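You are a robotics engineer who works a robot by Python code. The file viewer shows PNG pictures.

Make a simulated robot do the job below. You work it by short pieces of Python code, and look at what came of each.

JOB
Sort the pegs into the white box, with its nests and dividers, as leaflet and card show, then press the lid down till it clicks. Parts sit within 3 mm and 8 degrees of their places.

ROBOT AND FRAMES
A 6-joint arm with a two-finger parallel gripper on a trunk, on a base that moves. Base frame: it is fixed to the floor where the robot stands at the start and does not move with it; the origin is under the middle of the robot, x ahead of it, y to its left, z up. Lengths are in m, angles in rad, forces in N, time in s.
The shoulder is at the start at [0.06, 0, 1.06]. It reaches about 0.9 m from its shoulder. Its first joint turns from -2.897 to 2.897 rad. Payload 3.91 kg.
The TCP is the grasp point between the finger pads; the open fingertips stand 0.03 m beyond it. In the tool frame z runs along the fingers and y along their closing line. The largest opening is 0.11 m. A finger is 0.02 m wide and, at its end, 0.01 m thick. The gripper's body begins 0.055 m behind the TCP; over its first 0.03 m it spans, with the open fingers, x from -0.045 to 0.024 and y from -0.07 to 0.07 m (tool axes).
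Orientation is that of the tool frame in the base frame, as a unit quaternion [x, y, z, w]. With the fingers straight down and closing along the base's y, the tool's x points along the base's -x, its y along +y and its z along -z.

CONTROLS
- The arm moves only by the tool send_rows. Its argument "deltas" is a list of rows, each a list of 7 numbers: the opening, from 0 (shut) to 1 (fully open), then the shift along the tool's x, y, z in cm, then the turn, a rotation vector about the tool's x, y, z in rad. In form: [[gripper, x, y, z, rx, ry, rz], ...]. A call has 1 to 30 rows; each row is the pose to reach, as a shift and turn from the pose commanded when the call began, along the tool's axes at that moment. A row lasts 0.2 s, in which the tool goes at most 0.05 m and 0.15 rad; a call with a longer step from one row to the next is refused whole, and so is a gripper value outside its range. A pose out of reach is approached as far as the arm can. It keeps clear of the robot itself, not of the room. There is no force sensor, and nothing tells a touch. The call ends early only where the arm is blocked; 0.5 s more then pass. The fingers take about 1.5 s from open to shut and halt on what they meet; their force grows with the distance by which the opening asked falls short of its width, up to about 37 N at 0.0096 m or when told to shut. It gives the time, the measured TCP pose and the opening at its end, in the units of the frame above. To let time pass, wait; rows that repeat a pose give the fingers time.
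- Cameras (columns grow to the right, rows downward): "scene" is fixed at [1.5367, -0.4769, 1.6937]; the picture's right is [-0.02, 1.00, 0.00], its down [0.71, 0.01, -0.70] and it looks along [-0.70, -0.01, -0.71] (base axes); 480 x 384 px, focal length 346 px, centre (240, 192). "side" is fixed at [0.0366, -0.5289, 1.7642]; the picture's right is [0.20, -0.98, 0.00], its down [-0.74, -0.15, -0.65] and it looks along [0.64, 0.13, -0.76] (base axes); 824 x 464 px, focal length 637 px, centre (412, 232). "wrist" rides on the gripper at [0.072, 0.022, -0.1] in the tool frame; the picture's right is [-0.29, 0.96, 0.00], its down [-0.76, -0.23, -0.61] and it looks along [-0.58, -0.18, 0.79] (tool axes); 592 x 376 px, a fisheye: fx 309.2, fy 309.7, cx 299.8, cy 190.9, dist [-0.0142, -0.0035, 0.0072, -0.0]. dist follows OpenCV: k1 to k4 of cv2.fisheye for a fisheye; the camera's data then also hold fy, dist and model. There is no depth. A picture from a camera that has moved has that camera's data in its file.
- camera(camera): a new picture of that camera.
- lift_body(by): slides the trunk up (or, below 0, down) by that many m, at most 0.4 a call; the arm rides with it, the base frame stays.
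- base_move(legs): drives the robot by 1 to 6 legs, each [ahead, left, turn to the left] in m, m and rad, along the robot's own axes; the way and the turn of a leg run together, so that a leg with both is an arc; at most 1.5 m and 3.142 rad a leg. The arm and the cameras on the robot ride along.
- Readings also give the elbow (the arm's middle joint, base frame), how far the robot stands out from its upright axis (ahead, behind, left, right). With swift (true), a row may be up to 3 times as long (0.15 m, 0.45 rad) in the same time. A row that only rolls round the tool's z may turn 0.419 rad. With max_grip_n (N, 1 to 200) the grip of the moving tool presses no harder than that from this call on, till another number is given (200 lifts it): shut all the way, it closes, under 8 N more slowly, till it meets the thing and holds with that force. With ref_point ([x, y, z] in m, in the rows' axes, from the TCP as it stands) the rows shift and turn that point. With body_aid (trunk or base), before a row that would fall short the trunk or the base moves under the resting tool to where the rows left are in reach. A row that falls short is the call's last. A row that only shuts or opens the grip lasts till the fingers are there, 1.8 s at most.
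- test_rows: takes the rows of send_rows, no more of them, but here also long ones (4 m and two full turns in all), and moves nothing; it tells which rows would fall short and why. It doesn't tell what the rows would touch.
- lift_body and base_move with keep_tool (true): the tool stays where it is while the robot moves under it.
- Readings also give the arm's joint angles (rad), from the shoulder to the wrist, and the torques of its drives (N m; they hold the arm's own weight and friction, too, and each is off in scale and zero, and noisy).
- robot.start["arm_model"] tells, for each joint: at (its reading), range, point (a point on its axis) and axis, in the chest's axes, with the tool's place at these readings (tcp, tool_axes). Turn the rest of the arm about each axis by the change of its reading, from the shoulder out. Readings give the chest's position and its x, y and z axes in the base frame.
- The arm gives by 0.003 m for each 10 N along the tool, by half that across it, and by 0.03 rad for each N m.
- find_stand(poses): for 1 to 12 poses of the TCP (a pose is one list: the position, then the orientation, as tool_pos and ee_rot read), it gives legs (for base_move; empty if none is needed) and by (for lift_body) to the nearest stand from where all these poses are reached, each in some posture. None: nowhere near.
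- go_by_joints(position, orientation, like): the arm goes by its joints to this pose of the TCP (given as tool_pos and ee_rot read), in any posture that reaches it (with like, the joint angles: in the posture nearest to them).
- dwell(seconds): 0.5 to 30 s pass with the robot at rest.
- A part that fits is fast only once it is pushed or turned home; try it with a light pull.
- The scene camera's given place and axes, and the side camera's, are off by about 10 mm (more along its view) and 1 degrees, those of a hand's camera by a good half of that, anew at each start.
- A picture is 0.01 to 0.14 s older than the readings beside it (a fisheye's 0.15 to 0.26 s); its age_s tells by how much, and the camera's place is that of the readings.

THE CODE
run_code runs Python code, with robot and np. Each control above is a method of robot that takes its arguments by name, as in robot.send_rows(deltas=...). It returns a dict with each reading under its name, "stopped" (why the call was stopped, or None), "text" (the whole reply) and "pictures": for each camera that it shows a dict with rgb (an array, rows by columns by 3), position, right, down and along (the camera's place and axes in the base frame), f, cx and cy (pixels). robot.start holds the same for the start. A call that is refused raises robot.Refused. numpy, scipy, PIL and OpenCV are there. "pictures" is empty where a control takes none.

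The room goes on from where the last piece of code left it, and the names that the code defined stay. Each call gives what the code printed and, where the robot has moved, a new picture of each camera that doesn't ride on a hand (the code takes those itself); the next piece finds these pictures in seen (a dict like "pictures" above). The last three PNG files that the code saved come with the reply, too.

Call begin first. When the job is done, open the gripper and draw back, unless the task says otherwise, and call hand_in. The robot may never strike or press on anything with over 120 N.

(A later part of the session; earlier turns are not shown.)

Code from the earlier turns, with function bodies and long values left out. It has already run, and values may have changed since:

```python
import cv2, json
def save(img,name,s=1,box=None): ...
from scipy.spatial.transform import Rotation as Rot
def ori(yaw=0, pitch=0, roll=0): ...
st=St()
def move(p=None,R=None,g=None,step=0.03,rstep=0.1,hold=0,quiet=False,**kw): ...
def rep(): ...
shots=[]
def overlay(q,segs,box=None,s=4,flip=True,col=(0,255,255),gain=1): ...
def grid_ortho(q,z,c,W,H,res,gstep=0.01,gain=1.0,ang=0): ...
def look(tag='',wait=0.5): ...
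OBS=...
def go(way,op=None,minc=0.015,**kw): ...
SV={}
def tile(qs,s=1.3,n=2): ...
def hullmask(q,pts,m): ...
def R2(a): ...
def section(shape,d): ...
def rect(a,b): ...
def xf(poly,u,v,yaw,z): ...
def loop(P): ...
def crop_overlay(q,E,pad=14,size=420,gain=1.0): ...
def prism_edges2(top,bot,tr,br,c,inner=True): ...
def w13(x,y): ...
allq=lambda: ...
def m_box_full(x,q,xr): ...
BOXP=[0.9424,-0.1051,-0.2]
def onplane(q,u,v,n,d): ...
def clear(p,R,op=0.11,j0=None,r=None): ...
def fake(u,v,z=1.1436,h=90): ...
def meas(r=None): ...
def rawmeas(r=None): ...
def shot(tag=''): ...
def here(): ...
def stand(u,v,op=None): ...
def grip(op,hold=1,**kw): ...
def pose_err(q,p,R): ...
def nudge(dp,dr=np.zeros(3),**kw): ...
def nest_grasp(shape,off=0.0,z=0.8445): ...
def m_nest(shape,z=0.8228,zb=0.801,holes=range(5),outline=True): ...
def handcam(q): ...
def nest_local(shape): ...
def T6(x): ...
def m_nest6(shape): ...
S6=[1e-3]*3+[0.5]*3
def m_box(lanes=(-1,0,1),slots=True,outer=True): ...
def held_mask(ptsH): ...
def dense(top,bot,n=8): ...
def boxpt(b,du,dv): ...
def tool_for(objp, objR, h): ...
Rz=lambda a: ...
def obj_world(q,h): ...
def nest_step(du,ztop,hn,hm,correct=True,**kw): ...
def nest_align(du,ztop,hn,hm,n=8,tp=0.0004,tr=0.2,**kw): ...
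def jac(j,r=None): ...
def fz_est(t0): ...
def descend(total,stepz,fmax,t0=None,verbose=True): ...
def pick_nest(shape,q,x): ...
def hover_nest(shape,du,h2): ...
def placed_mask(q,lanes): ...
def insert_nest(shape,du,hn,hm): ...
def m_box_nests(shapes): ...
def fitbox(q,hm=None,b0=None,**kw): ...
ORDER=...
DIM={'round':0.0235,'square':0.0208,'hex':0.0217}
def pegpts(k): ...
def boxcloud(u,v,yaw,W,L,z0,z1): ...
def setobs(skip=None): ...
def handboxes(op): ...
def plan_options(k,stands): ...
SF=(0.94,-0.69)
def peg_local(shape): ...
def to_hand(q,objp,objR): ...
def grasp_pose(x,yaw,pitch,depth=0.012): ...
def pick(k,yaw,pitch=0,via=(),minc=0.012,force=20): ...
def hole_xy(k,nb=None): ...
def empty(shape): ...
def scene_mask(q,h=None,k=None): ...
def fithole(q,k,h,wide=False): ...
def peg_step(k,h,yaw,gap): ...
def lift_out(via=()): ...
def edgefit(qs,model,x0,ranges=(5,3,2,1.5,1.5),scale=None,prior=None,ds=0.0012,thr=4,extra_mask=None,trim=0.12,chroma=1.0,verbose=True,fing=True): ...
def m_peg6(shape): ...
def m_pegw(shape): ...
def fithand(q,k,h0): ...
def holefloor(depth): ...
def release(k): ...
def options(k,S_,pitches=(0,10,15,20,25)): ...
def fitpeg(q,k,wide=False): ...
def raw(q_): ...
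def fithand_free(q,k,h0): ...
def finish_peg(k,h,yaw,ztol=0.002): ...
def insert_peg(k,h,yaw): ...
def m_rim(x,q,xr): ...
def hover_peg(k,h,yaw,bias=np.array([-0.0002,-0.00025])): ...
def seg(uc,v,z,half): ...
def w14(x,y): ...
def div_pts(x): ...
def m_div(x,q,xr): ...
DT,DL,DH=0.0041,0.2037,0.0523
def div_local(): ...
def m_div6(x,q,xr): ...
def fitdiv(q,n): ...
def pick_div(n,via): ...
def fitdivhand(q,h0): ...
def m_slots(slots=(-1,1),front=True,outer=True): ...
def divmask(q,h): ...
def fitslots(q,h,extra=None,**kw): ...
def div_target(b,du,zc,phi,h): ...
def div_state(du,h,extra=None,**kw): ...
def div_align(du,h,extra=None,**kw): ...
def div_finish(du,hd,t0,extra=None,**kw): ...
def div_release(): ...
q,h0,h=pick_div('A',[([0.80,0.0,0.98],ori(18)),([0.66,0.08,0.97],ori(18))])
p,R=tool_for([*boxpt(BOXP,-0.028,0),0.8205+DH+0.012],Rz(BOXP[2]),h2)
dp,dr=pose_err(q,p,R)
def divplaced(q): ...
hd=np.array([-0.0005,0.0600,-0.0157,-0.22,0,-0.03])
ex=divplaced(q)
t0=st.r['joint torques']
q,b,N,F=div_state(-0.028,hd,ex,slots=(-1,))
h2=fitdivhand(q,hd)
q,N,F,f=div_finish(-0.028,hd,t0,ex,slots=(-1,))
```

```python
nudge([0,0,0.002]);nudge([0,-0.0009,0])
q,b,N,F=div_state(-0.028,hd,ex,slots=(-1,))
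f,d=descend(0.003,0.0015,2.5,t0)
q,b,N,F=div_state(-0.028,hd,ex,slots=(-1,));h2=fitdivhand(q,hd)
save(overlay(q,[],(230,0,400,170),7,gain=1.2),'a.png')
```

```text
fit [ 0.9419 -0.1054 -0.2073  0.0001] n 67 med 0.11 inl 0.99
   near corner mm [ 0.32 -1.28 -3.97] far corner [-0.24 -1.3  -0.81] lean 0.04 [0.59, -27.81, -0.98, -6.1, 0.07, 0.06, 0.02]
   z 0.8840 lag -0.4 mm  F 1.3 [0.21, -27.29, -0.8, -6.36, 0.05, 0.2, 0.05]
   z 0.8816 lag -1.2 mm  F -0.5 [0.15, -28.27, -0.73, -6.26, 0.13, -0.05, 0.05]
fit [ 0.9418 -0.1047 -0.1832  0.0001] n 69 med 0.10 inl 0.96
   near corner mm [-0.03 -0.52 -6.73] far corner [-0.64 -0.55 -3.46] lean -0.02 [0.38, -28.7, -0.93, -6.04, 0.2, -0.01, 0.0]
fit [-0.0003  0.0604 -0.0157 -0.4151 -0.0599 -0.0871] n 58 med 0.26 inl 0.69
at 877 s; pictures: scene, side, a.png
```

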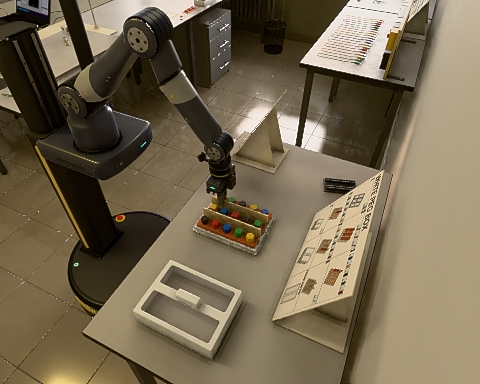

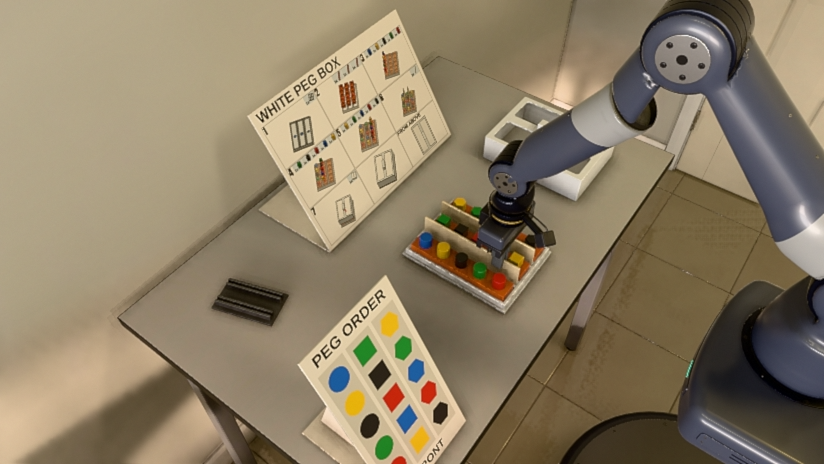

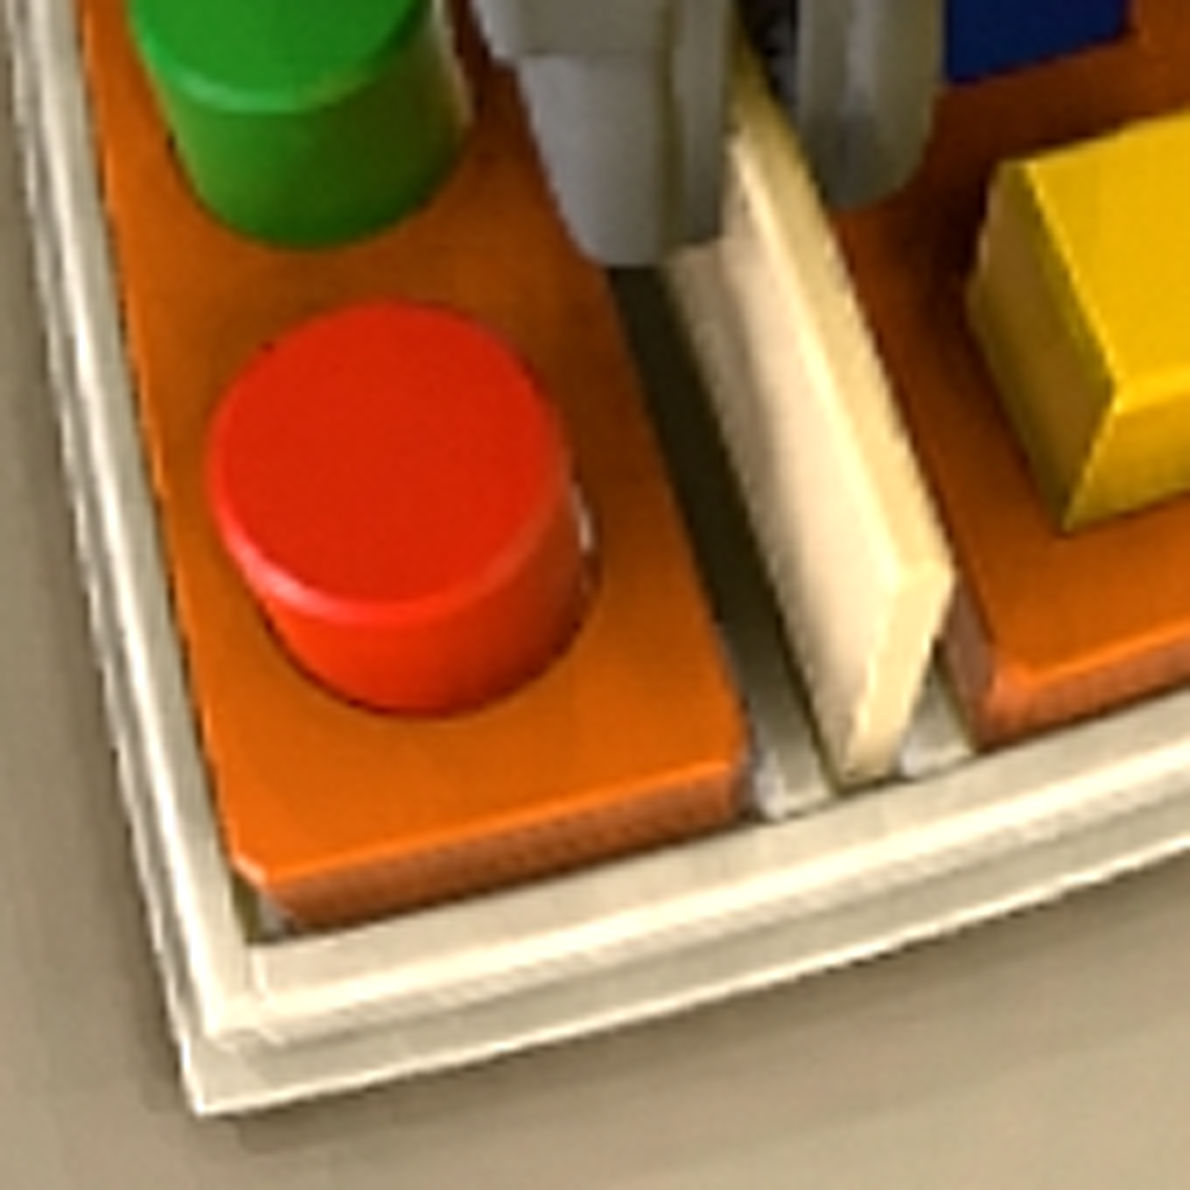

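```python
op,oR=obj_world(q,hd);Nw=op+oR@[0,-DL/2,-DH];phi=np.arcsin((F[2]-N[2])/DL);dr=Rz(b[2])@[-phi,0,0]
nudge(Nw+Rot.from_rotvec(dr).apply(q['ep']-Nw)-q['ep'],dr,rstep=0.005)
f,d=descend(0.009,0.0015,5,t0)
q,b,N,F=div_state(-0.028,hd,ex,slots=(-1,))
assert f>5 and N[2]<-0.0095 and F[2]<-0.009
div_release()
FQ=[]
for p,R in [([0.965,-0.15,0.99],ori(0)),([0.955,-0.11,0.96],ori(90)),([0.93,-0.10,0.96],ori(-90))]:
    go([(p,R)],g=1.0);FQ.append(look('full'))
save(np.vstack([overlay(q,[],(110,0,490,250),3.2) for q in FQ[:2]]),'a.png')
save(overlay(FQ[2],[],(110,0,490,250),3.2),'b.png')
```

```text
z 0.8800 lag -0.7 mm  F -1.0 [0.92, -28.25, -0.86, -7.06, 0.2, -0.05, 0.0]
   z 0.8788 lag -0.4 mm  F 1.1 [0.31, -27.41, -0.85, -6.35, 0.12, 0.09, 0.04]
   z 0.8785 lag 0.8 mm  F 6.7 [0.31, -24.59, -0.89, -5.78, 0.14, -0.05, 0.05]
fit [ 0.9424 -0.1056 -0.1847  0.0001] n 66 med 0.10 inl 0.97
   near corner mm [  0.16  -0.24 -10.07] far corner [-0.27 -0.24 -9.68] lean -0.00 [0.33, -25.73, -0.89, -5.5, 0.16, -0.09, 0.02]
clearance 0.199 ('card', 'body') min|j5| 0.71 min j3 1.53 ik err 0.0000 end j [-0.05  0.78  0.    1.53  0.    0.82  0.05]
t 883.5 p [ 0.9149 -0.1668  0.9692] err mm [-0.5  1.2 -0.8] rot err deg [-0.17 -0.1   0.05] yaw 0.0 open 0.0176
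clearance 0.215 ('card', 'body') min|j5| 0.85 min j3 1.45 ik err 0.0000 end j [ 0.06  0.78  0.    1.45  0.    0.91 -0.06]
t 884.8 p [ 0.9637 -0.1494  0.9893] err mm [-1.3  0.6 -0.7] rot err deg [-0.34 -0.01  0.04] yaw 0.0 open 0.1102
clearance 0.179 ('lid', 'tips') min|j5| 0.91 min j3 1.30 ik err 0.0000 end j [ 0.03  0.91  0.    1.3   0.    0.93 -1.6 ]
t 888.8 p [ 0.9533 -0.1073  0.9592] err mm [-1.7  2.7 -0.8] rot err deg [-0.45 -0.02  0.03] yaw 90.0 open 0.1102
clearance 0.154 ('card', 'cam') min|j5| 0.93 min j3 1.25 ik err 0.0000 end j [-0.02  0.93  0.    1.25  0.    0.95  1.59]
t 896.4 p [ 0.9289 -0.0984  0.9592] err mm [-1.1  1.6 -0.8] rot err deg [-0.28  0.15 -0.01] yaw -90.0 open 0.1102
at 897 s; pictures: scene, side, a.png, b.png
```

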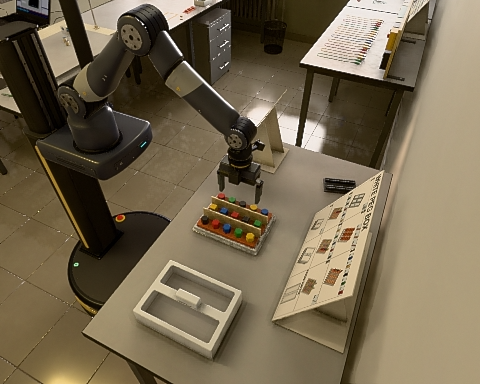

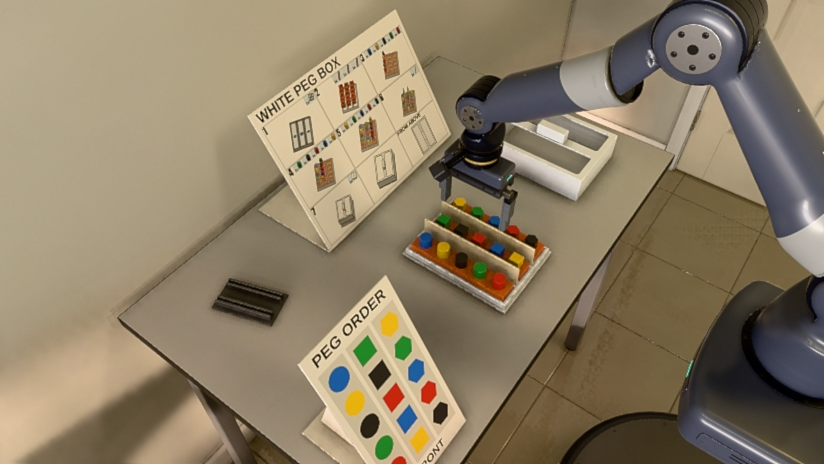

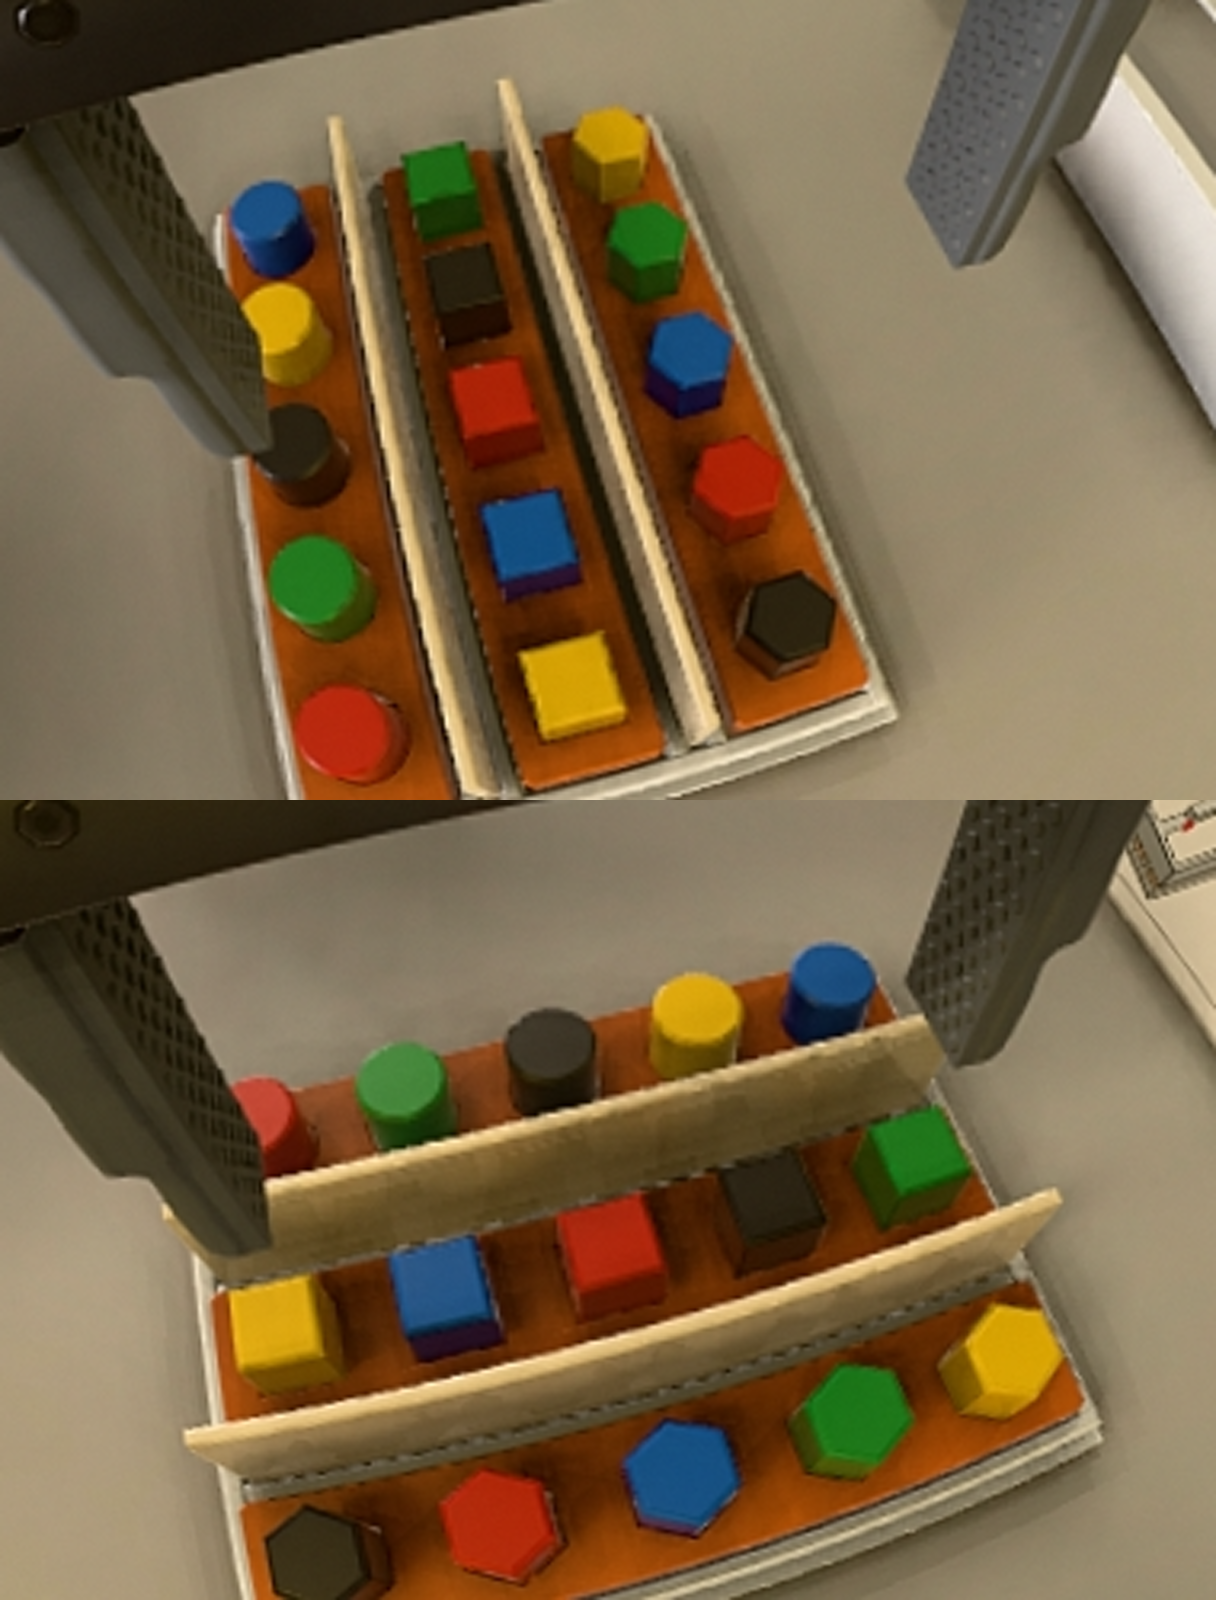

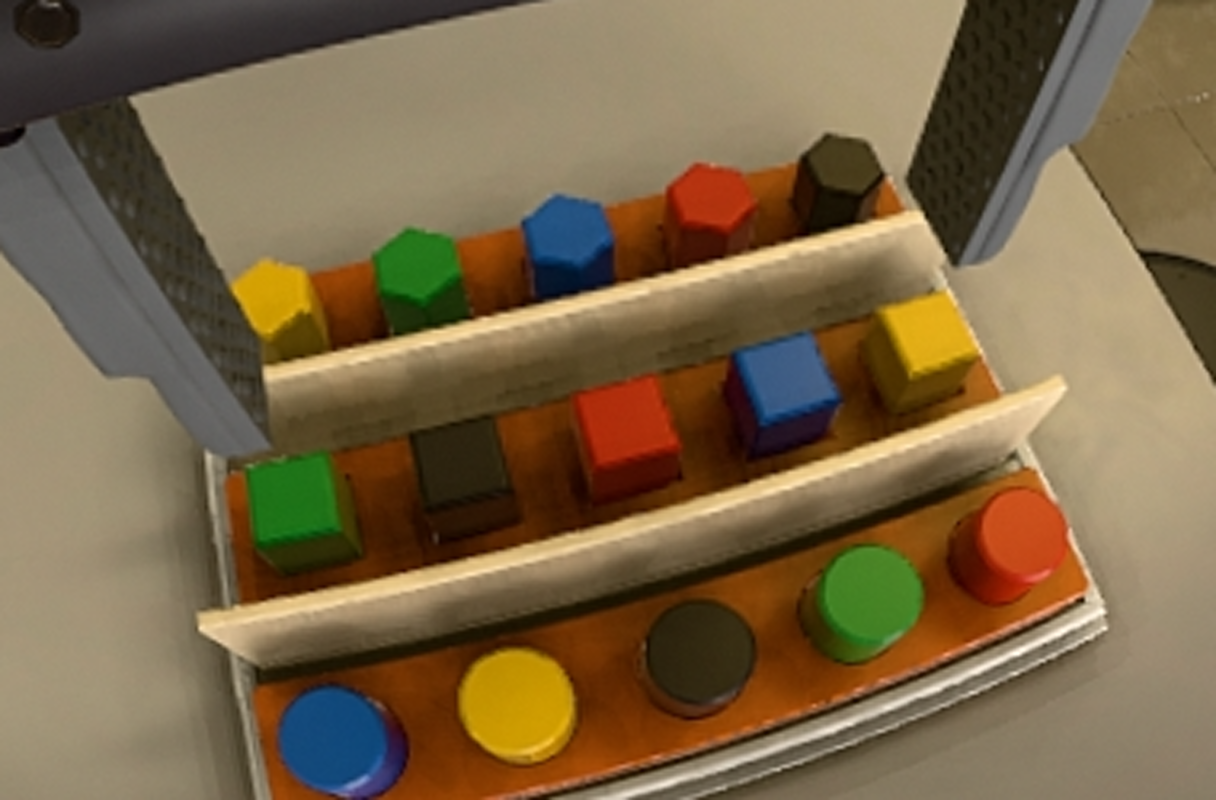

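```python
def m_top(shape):
    s=section(shape,DIM[shape]-0.0006)
    def m(x,q,xr):
        top,bot=xf(s,x[0],x[1],x[2],x[3]),xf(s,x[0],x[1],x[2],x[3]-0.008);tr,br=xf(s,*xr[:3],xr[3]),xf(s,*xr[:3],xr[3]-0.008)
        E=prism_edges2(top,bot,tr,br,q['position'],False);Er=prism_edges2(tr,br,tr,br,q['position'],False)
        return E[Er[:,:,2].max(1)>xr[3]-0.001]
    return m
for kk in ORDER:
    c=hole_xy(kk);y0={'round':0,'square':0,'hex':30}[kk[0]]
    x=edgefit(FQ,m_top(kk[0]),[*c,y0,0.8515],ranges=(3,2,1.5),scale=[1e-3,1e-3,1,1e-3],prior=[1,1,0.05 if kk[0]=='round' else 10,1],ds=0.001,verbose=False)
    print(kk,'off mm',np.round((x[:2]-c)*1000,1),'turn %.1f'%(x[2]-y0),'top %.4f'%x[3])
for du in (-0.028,0.028):
    def m(x,q,xr):
        R=Rz(x[1])@Rot.from_euler('x',x[3],degrees=True).as_matrix();return np.array(loop(xf(rect(0.0036,DL),0,0,0,0)@R.T+[x[0],x[4],x[2]]))
    x=edgefit(FQ,m,[BOXP[0]+du,-0.2,0.8625,0,BOXP[1]],ranges=(3,2,1.5),scale=[1e-3,0.5,1e-3,0.5,1e-3])
go([([0.97,-0.13,1.0],ori(0))]);stand(1.12,-0.64)
LQ=[]
for p,R in [([1.29,-0.13,1.03],ori(0)),([1.20,-0.08,0.99],ori(-90,10)),([1.33,-0.07,1.0],ori(80,0)),([1.26,-0.19,0.96],ori(0,15))]:
    go([(p,R)]);LQ.append(look('lid'))
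save(tile(LQ,1.35),'a.png')
save(np.hstack([grid_ortho(q,0.86,[1.271,-0.08],0.22,0.27,0.0004) for q in LQ[:3]]),'b.png')
```

```text
('round', 'blue') off mm [-0.1  0. ] turn 0.0 top 0.8511
('round', 'yellow') off mm [-0.3 -0.2] turn 0.0 top 0.8523
('round', 'black') off mm [-0.1 -0.5] turn 0.0 top 0.8526
('round', 'green') off mm [-0.8 -0.4] turn -0.0 top 0.8516
('round', 'red') off mm [-1. -1.] turn 0.0 top 0.8513
('square', 'green') off mm [-0.4 -0.8] turn -0.4 top 0.8513
('square', 'black') off mm [-0.5 -1.5] turn 0.5 top 0.8518
('square', 'red') off mm [-0.7 -0.6] turn -0.7 top 0.8506
('square', 'blue') off mm [-0.9 -1.1] turn 0.6 top 0.8508
('square', 'yellow') off mm [-0.6 -1. ] turn -1.0 top 0.8511
('hex', 'yellow') off mm [ 1. -1.] turn -1.3 top 0.8513
('hex', 'green') off mm [ 0.5 -1.4] turn 0.8 top 0.8515
('hex', 'blue') off mm [ 0.6 -1.9] turn 0.4 top 0.8513
('hex', 'red') off mm [ 0.2 -1.6] turn -0.8 top 0.8517
('hex', 'black') off mm [ 0.4 -1.4] turn -1.4 top 0.8515
fit [ 0.9145 -0.0937  0.863   0.0698 -0.1053] n 229 med 0.27 inl 0.94
fit [ 0.9704 -0.2345  0.8626  0.0743 -0.1052] n 234 med 0.31 inl 0.87
clearance 0.160 ('card', 'cam') min|j5| 0.95 min j3 1.27 ik err 0.0000 end j [ 0.06  0.8   0.    1.36  0.    0.97 -0.06]
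t 900.6 p [ 0.9684 -0.1289  0.9985] err mm [-1.6  1.1 -1.5] rot err deg [-0.38 -0.   -0.05] yaw -0.0 open 0.1102
base T [ 1.1218 -0.6403  1.1451] heading T 90.0648324447351 stopped None
clearance 0.086 ('lid', 'tips') min|j5| 0.98 min j3 1.37 ik err 0.0000 end j [ 0.36  0.71  0.    1.43  0.    1.   -0.36]
t 904.7 p [ 1.288  -0.1314  1.0286] err mm [-2.  -1.4 -1.4] rot err deg [-0.38  0.02 -0.19] yaw -0.2 open 0.1102
clearance 0.080 ('lid', 'tips') min|j5| 0.89 min j3 1.37 ik err 0.0000 end j [ 0.09  0.83  0.    1.37 -0.22  0.94  1.61]
t 908.9 p [ 1.1982 -0.0796  0.9895] err mm [-1.8  0.4 -0.5] rot err deg [-0.26 -0.08  0.01] yaw -90.0 open 0.1102
clearance 0.072 ('lid', 'tips') min|j5| 0.86 min j3 1.15 ik err 0.0000 end j [ 0.39  0.91  0.    1.15  0.    1.08 -1.79]
t 915.8 p [ 1.3292 -0.0701  0.9994] err mm [-0.8 -0.1 -0.6] rot err deg [-0.14  0.16  0.21] yaw 80.2 open 0.1102
clearance 0.057 ('lid', 'tips') min|j5| 0.37 min j3 1.25 ik err 0.0000 end j [ 0.39  0.66  0.    1.88  0.27  0.37 -0.63]
t 919.6 p [ 1.2595 -0.1898  0.9596] err mm [-0.5  0.2 -0.4] rot err deg [-0.06 -0.34 -0.06] yaw -0.1 open 0.1102
at 920 s; pictures: scene, side, a.png, b.png
```

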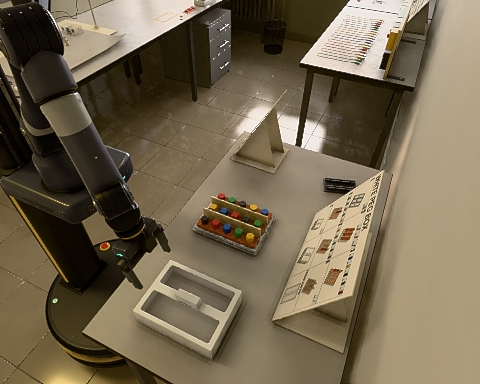

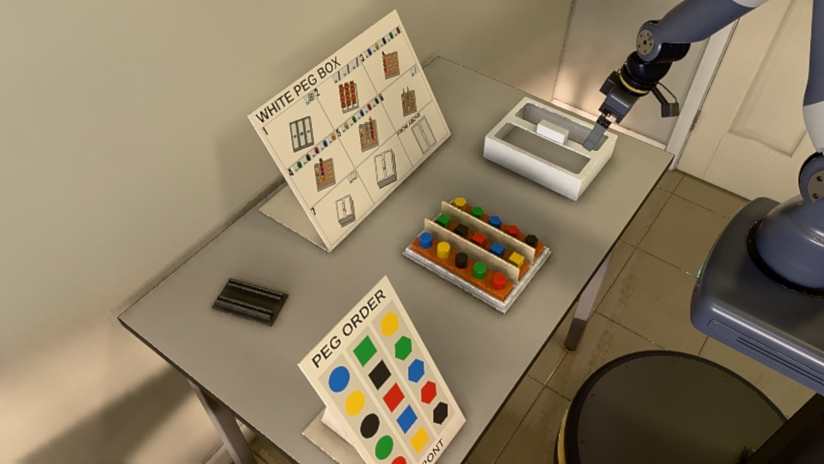

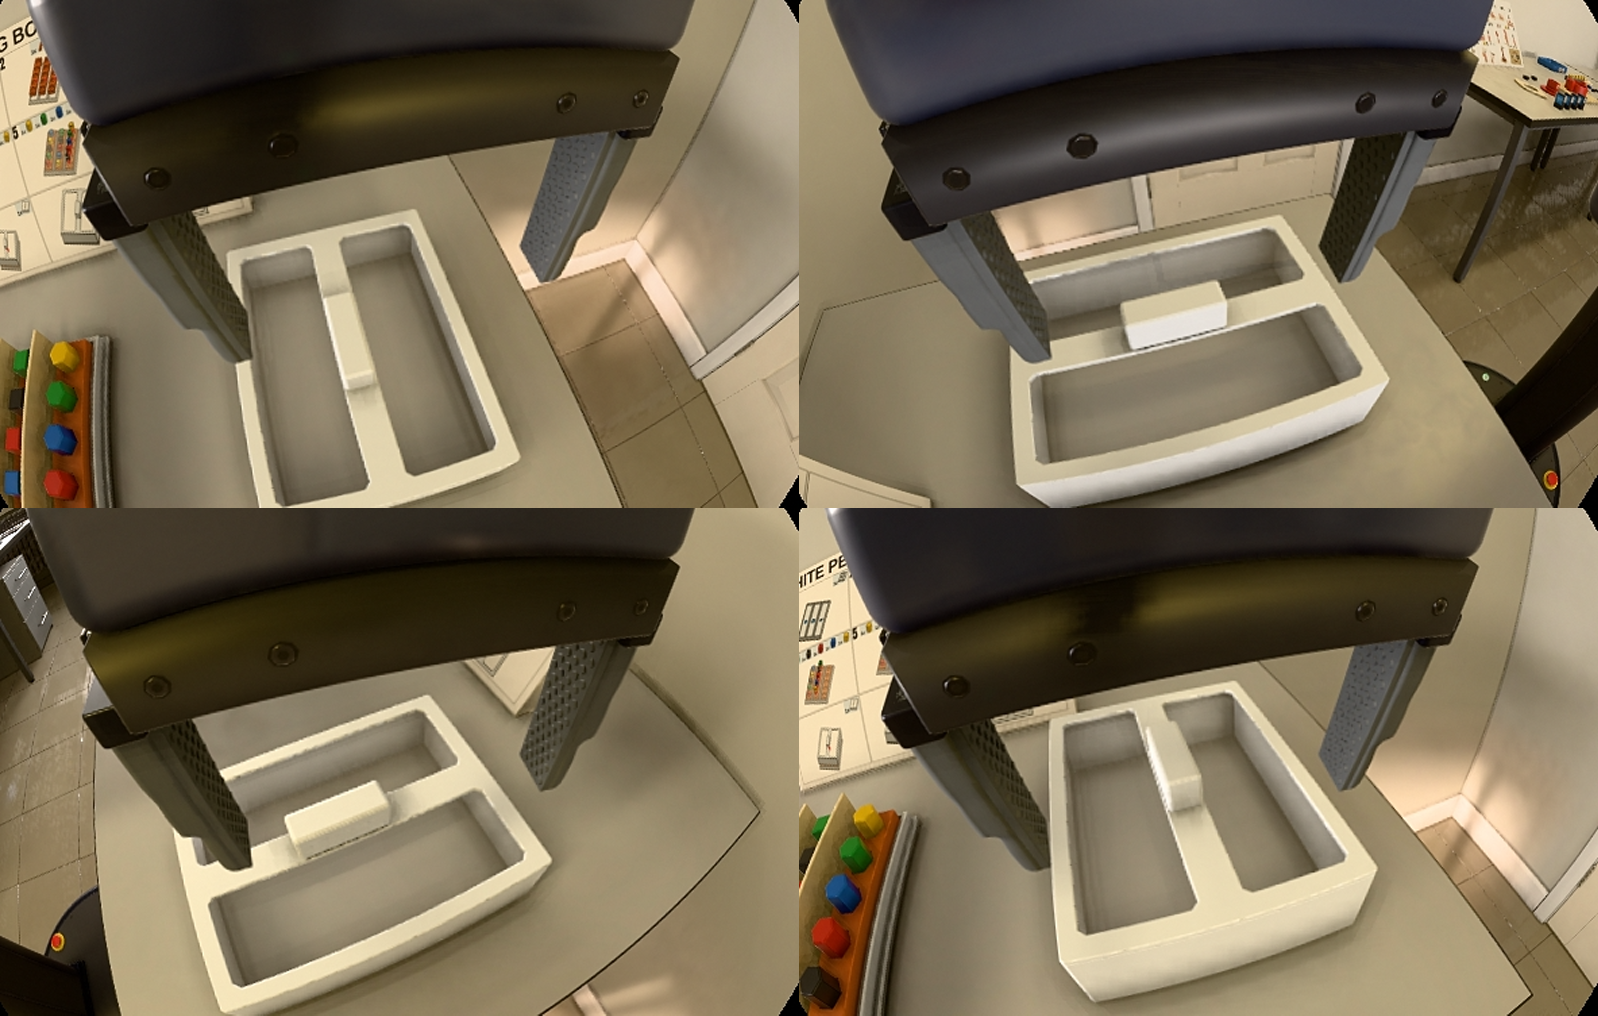

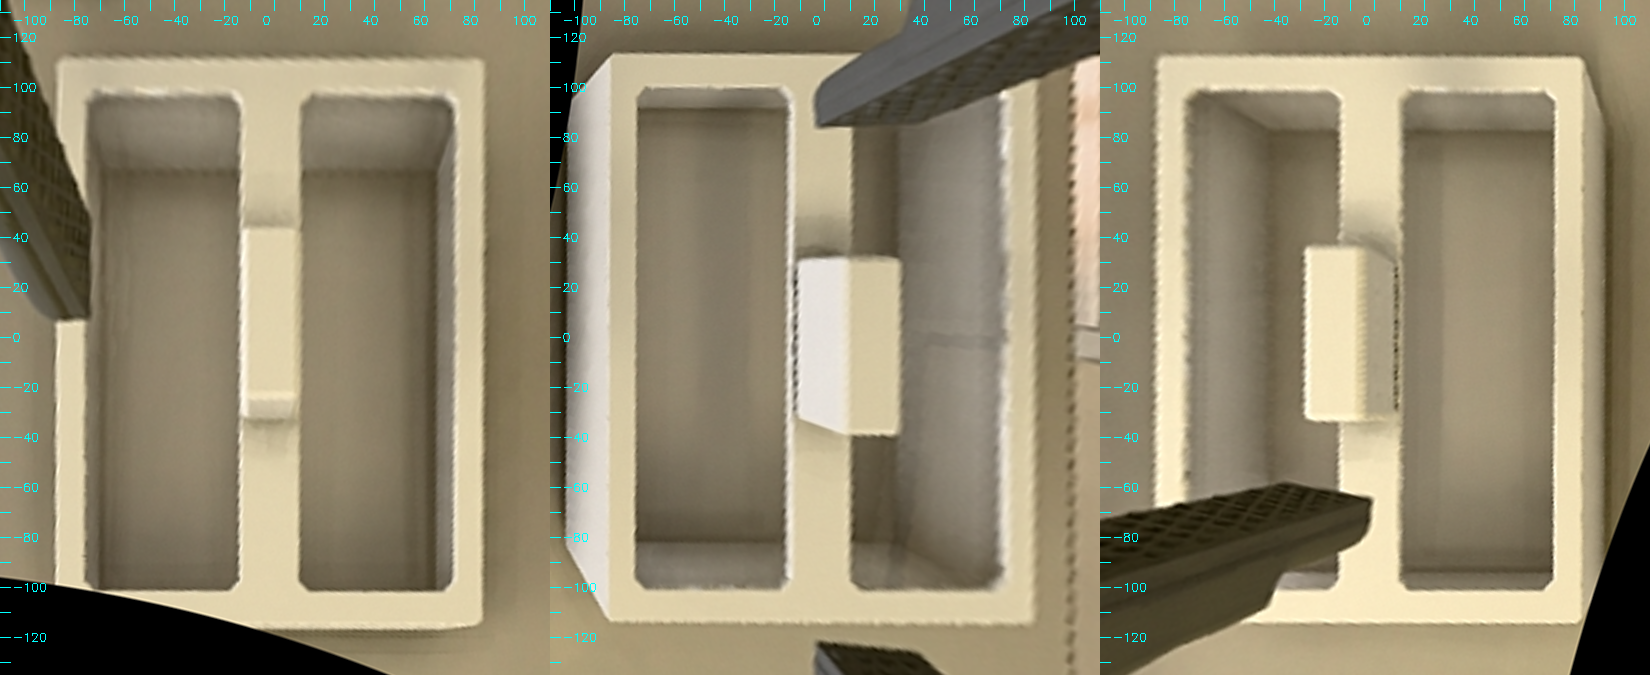

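```python
def m_lid_full(x,q,xr):
    def g(x):
        u,v,yaw,zt,W,L,zb=x[:7];return xf(rect(W,L),u,v,yaw,zt),xf(rect(W,L),u,v,yaw,zb)
    u,v,yaw,zt,W,L,zb,wi,wo,wl=x
    E=list(prism_edges2(*g(x),*g(xr),q['position'],False))
    for s in(-1,1):
        for a,b in [((wo,-wl+0.008),(wo,wl-0.008)),((wi,-wl+0.008),(wi,-0.06)),((wi,0.06),(wi,wl-0.008)),((wi+0.008,wl),(wo-0.008,wl)),((wi+0.008,-wl),(wo-0.008,-wl))]:
            E.append(xf(np.array([a,b])*[s,1],u,v,yaw,zt))
    return np.array(E)
lq=LQ+[SV['r1'],SV['r4']]
XL=edgefit(lq,m_lid_full,[1.2695,-0.081,-0.1,0.86,0.1705,0.227,0.8005,0.0125,0.0735,0.0995],ranges=(4,2.5,1.5,1.5),scale=[1e-3,1e-3,0.5]+[1e-3]*7,ds=0.003)
def m_handle(x,q,xr):
    def g(x): return xf(rect(x[2],x[3]),x[0],x[1],XL[2],x[4]),xf(rect(x[2],x[3]),x[0],x[1],XL[2],XL[3])
    return prism_edges2(*g(x),*g(xr),q['position'],False)
XH=edgefit(LQ,m_handle,[XL[0],XL[1],0.018,0.062,0.886],ranges=(4,2.5,1.5,1.5),ds=0.0015)
def m_inner(x,q,xr):
    P=xf(rect(x[0],x[1]),*XL[:3],0.8003);E=[]
    for a,b in loop(P):
        for t in np.arange(0.05,0.95,0.05):
            p0,p1=a+(b-a)*t,a+(b-a)*(t+0.05)
            Pr=xf(rect(xr[0],xr[1]),*XL[:3],0.8003);i=[np.allclose(a,p) for p in P].index(True);m=Pr[i]+(Pr[(i+1)%4]-Pr[i])*(t+0.025)
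            c=q['position'];h=m+(c-m)*(XL[3]-m[2])/(c[2]-m[2]);l=R2(-np.radians(XL[2]))@(h[:2]-XL[:2])
            if 0.035<abs(l[0])<0.069 and abs(l[1])<0.094: E.append([p0,p1])
    return np.array(E) if E else np.array([[P[0]+[0,0,5],P[1]+[0,0,5]]])
XI=edgefit(LQ,m_inner,[0.165,0.221],ranges=(3,2,1.5),ds=0.002,thr=2)
save(np.hstack([crop_overlay(q,list(m_lid_full(XL,q,XL))+list(m_handle(XH,q,XH))+list(m_inner(XI,q,XI)),6,800) for q in (LQ[1],LQ[3])]),'a.png')
def m_flange(x,q,xr):
    def g(x): return xf(rect(x[0],x[1]),*BOXP,x[2]),xf(rect(x[0],x[1]),*BOXP,0.8005)
    E=prism_edges2(*g(x),*g(xr),q['position'],True);Er=prism_edges2(*g(xr),*g(xr),q['position'],True)
    c=np.array([*BOXP[:2],0]);keep=[]
    for e in Er:
        m=e.mean(0);n=(m-c)*[1,1,0];keep.append(np.linalg.norm(e[0]-e[1])>0.1 and n@(q['position']-m)>0.002)
    return E[np.array(keep)] if any(keep) else np.array([[c+[0,0,5],c+[0.1,0,5]]])
fq=[shots[i]['q'] for i in (8,11,13,15,21,7)]
XF=edgefit(fq,m_flange,[0.170,0.226,0.808],ranges=(2.5,1.5,1.5),ds=0.003)
save(np.hstack([crop_overlay(q,m_flange(XF,q,XF),20,800) for q in (fq[0],fq[4])]),'b.png')
```

```text
fit [ 1.2687 -0.0809 -0.1812  0.8591  0.1713  0.2272  0.8037  0.0122  0.074   0.1002] n 1739 med 0.37 inl 0.73
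fit [ 1.2689 -0.0809  0.0222  0.0627  0.8833] n 540 med 0.34 inl 0.71
fit [0.1667 0.2216] n 356 med 0.34 inl 0.89
fit [0.1698 0.2275 0.8023] n 222 med 0.23 inl 0.82
at 920 s; pictures: a.png, b.png
```

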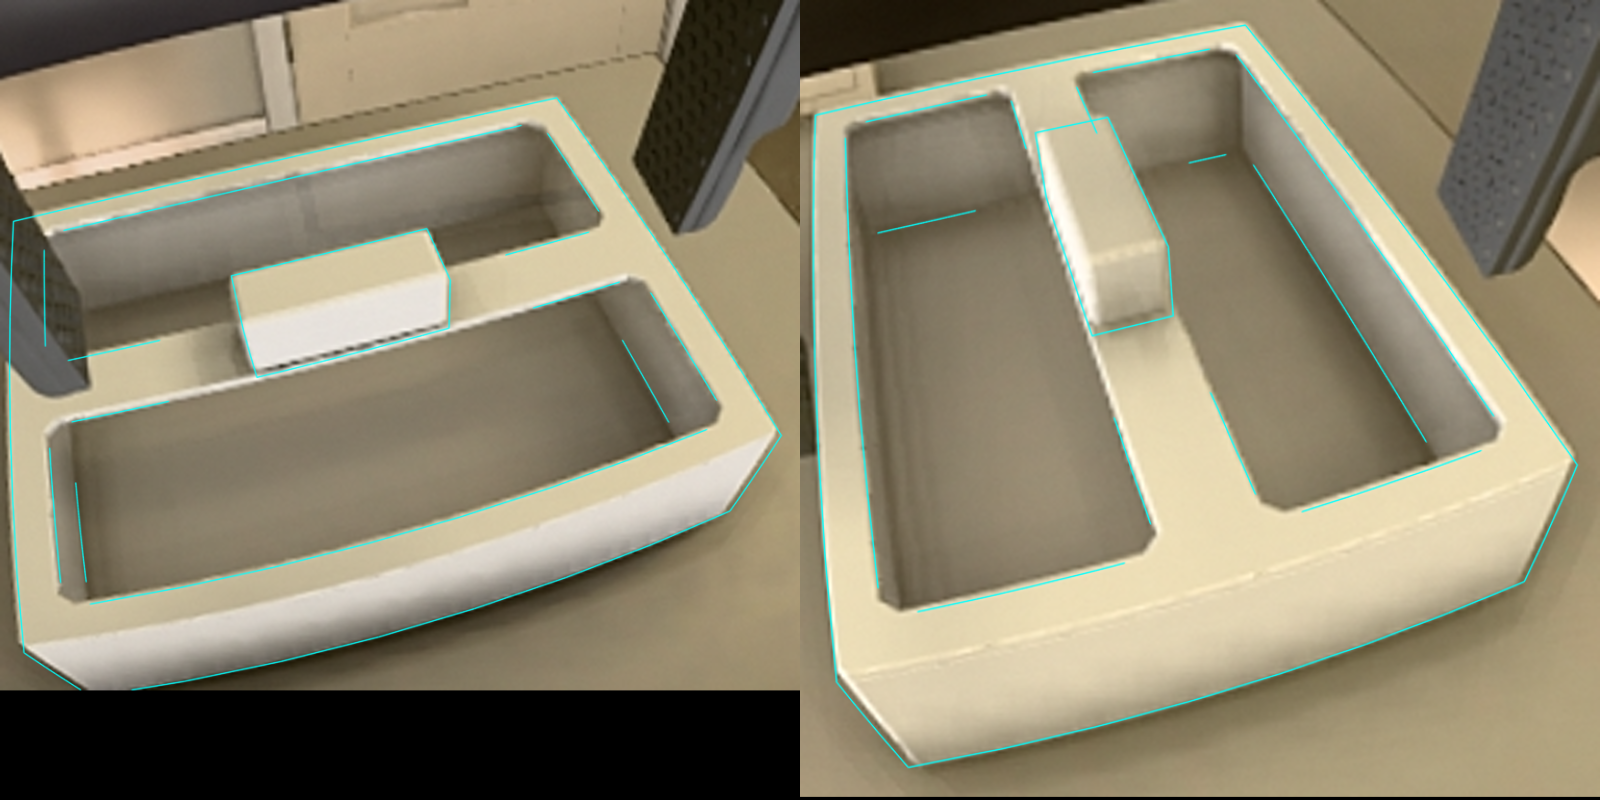

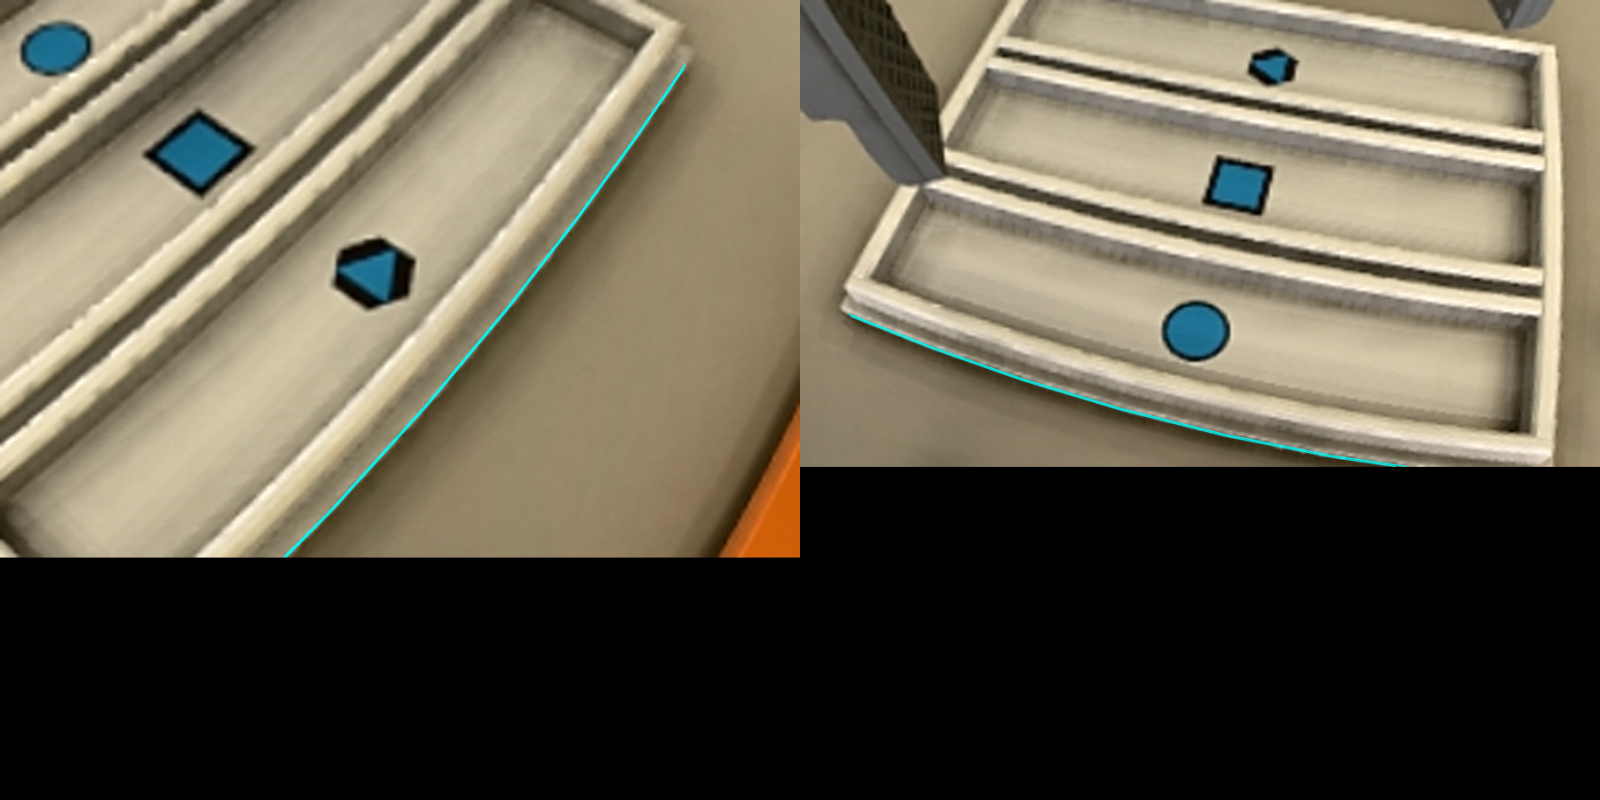

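```python
PT={}
for kk in ORDER:
    c=hole_xy(kk);y0={'round':0,'square':0,'hex':30}[kk[0]]
    PT[kk]=edgefit(FQ,m_top(kk[0]),[*c,y0,0.8515],ranges=(3,2,1.5),scale=[1e-3,1e-3,1,1e-3],prior=[1,1,0.05 if kk[0]=='round' else 10,0.0003],ds=0.001,verbose=False)
def m_lid6(x,q,xr):
    f=T6(x);g=T6(xr);s=rect(0.1713,0.2272);top,bot=xf(s,0,0,0,0),xf(s,0,0,0,-0.056)
    E=list(prism_edges2(f(top),f(bot),g(top),g(bot),q['position'],False));wi,wo,wl=0.0122,0.074,0.1002
    for s_ in(-1,1):
        for a,b in [((wo,-wl+0.008),(wo,wl-0.008)),((wi,-wl+0.008),(wi,-0.036)),((wi+0.008,wl),(wo-0.008,wl)),((wi+0.008,-wl),(wo-0.008,-wl))]:
            E.append(f(xf(np.array([a,b])*[s_,1],0,0,0,0)))
    return np.array(E)
def lidfit_world(q,x0): return edgefit([q],m_lid6,x0,scale=S6,ranges=(3,2,1.5,1.5),prior=[0.005,0.005,0.0003,0.03,0.03,1],ds=0.002)
xl=np.array([XL[0],XL[1],XL[3],0,0,XL[2]])
OBS.pop('lid')
R=ori(XL[2]);p=np.array([XL[0]+0.0004,XL[1],0.8965])
go([([1.265,-0.15,0.99],R),(p+[0,0,0.09],R)],g=0.042/0.11)
q=look();xl=lidfit_world(q,xl);im1=overlay(q,m_lid6(xl,q,xl),None,1.6)
dp,dr=pose_err(q,np.array([xl[0]+0.0004,xl[1],0.8965+0.03]),ori(xl[5]));nudge(dp,dr,step=0.015)
q=look();xl=lidfit_world(q,xl);im2=overlay(q,m_lid6(xl,q,xl),None,1.6)
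dp,dr=pose_err(q,np.array([xl[0]+0.0004,xl[1],0.8965]),ori(xl[5]));assert np.abs(dp[:2]).max()<0.003;nudge(dp*[0.7,0.7,1],dr*0.7,step=0.008)
q0=look();xl2=lidfit_world(q0,xl)
print('in hand from earlier fit',to_hand(q0,xl[:3],Rz(xl[5])),'\nfrom this fit',to_hand(q0,xl2[:3],Rz(xl2[5])))
save(np.vstack([im1,im2]),'a.png');save(overlay(q0,m_lid6(xl2,q0,xl2),None,2.4),'b.png')
```

```text
clearance 0.243 ('leaflet', 'tips') min|j5| 0.53 min j3 1.29 ik err 0.0000 end j [ 0.29  0.87  0.    1.29  0.    0.98 -0.28]
t 922.2 p [ 1.2683 -0.0811  0.986 ] err mm [-0.8 -0.2 -0.5] rot err deg [-0.12  0.09  0.05] yaw -0.1 open 0.0424
fit [ 1.2691 -0.0809  0.8599  0.0071  0.0012 -0.228 ] n 201 med 0.23 inl 0.92
fit [ 1.2688 -0.0802  0.8601  0.0131 -0.     -0.247 ] n 156 med 0.19 inl 0.87
fit [ 1.2686 -0.0809  0.8597  0.028  -0.0015 -0.1717] n 138 med 0.24 inl 0.94
in hand from earlier fit [-0.0004  0.0003 -0.0361  0.0012 -0.0728  0.3343] 
from this fit [-0.0006 -0.0004 -0.0365  0.0012 -0.0728  0.4096]
at 926 s; pictures: scene, side, a.png, b.png
```

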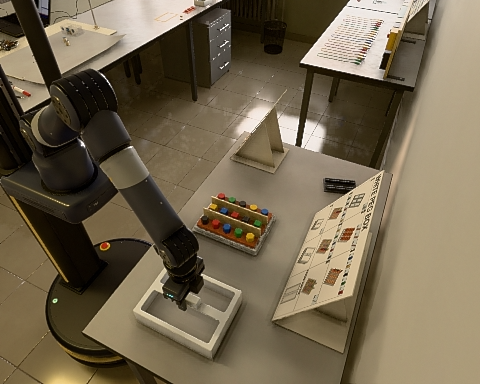

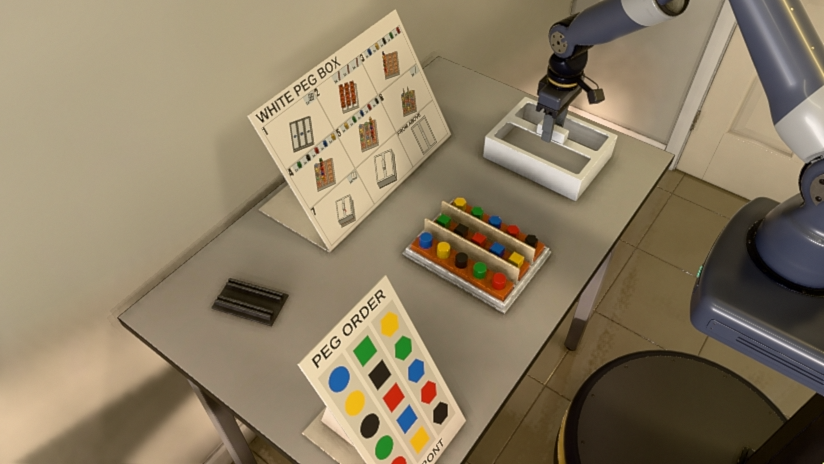

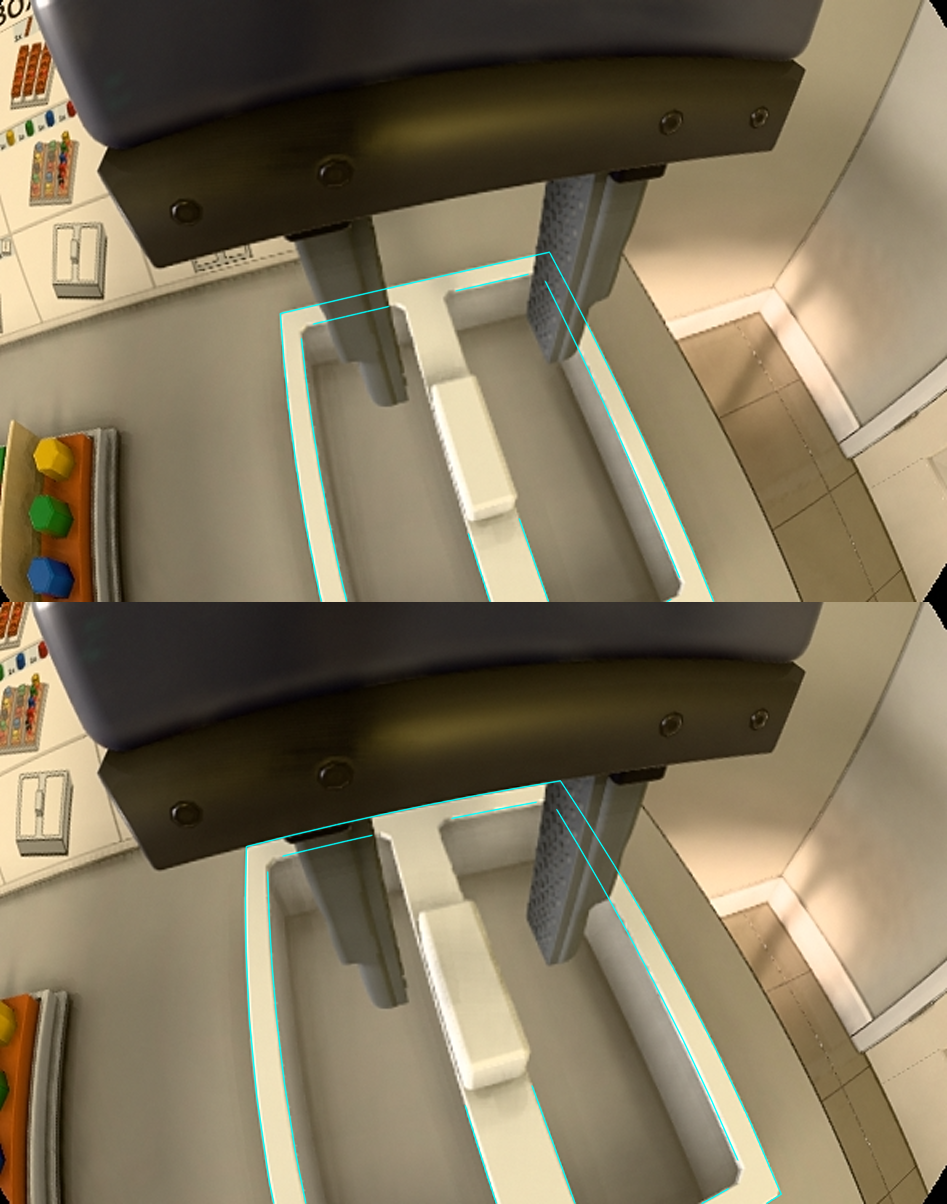

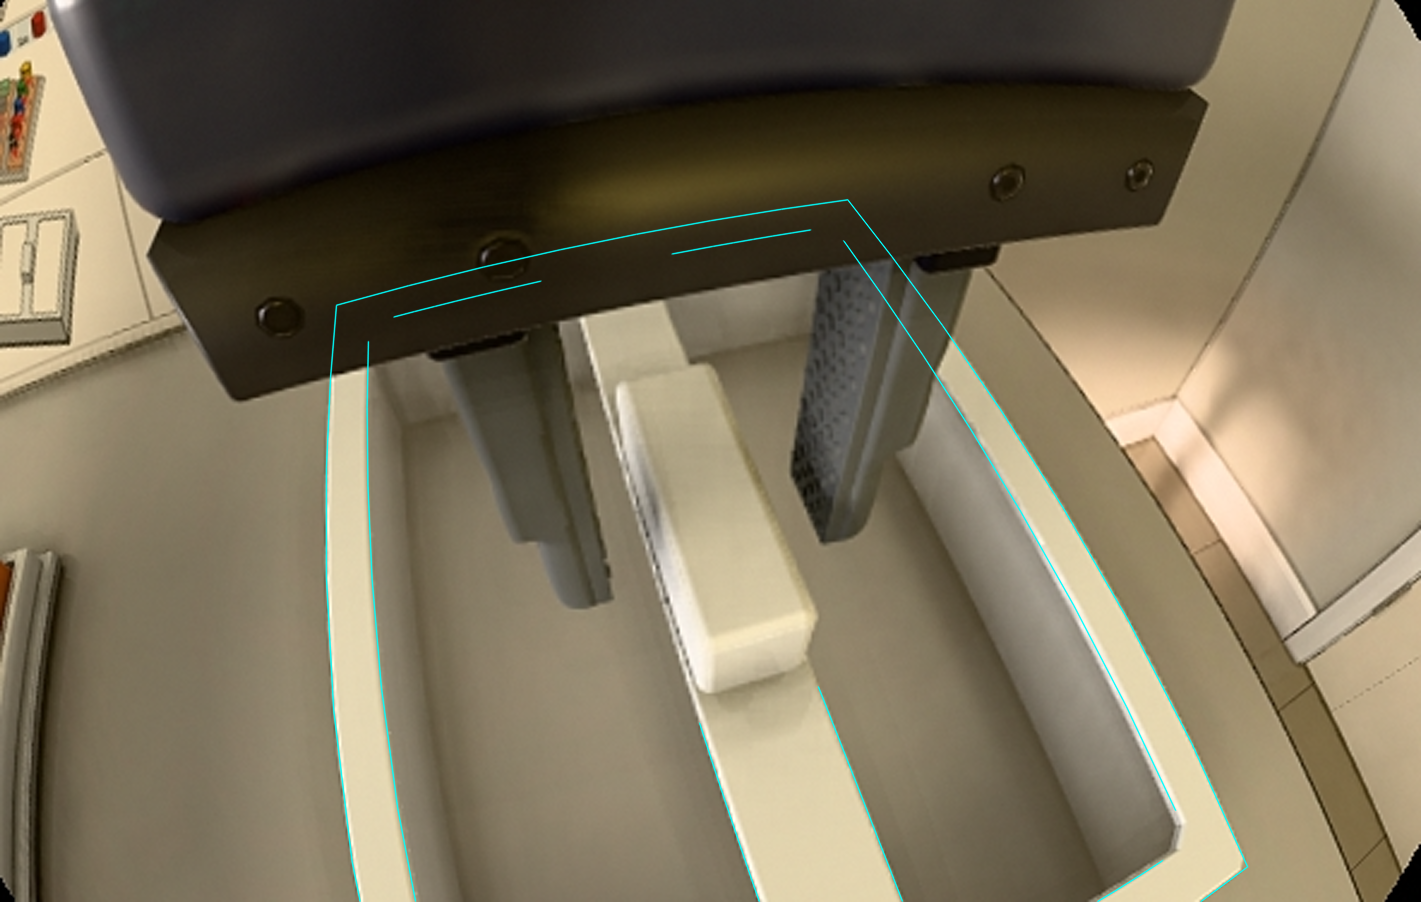

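```python
print(S6)
rep()
```

```text
[0.001, 0.001, 0.001, 0.5, 0.5, 0.5]
t 926.3 p [ 1.2693 -0.0804  0.8964] err mm [-0.8  0.2 -0.2] rot err deg [ 0.08  0.2  -0.13] yaw -0.6 open 0.0424
at 926 s; pictures: none, as the robot has not moved
```

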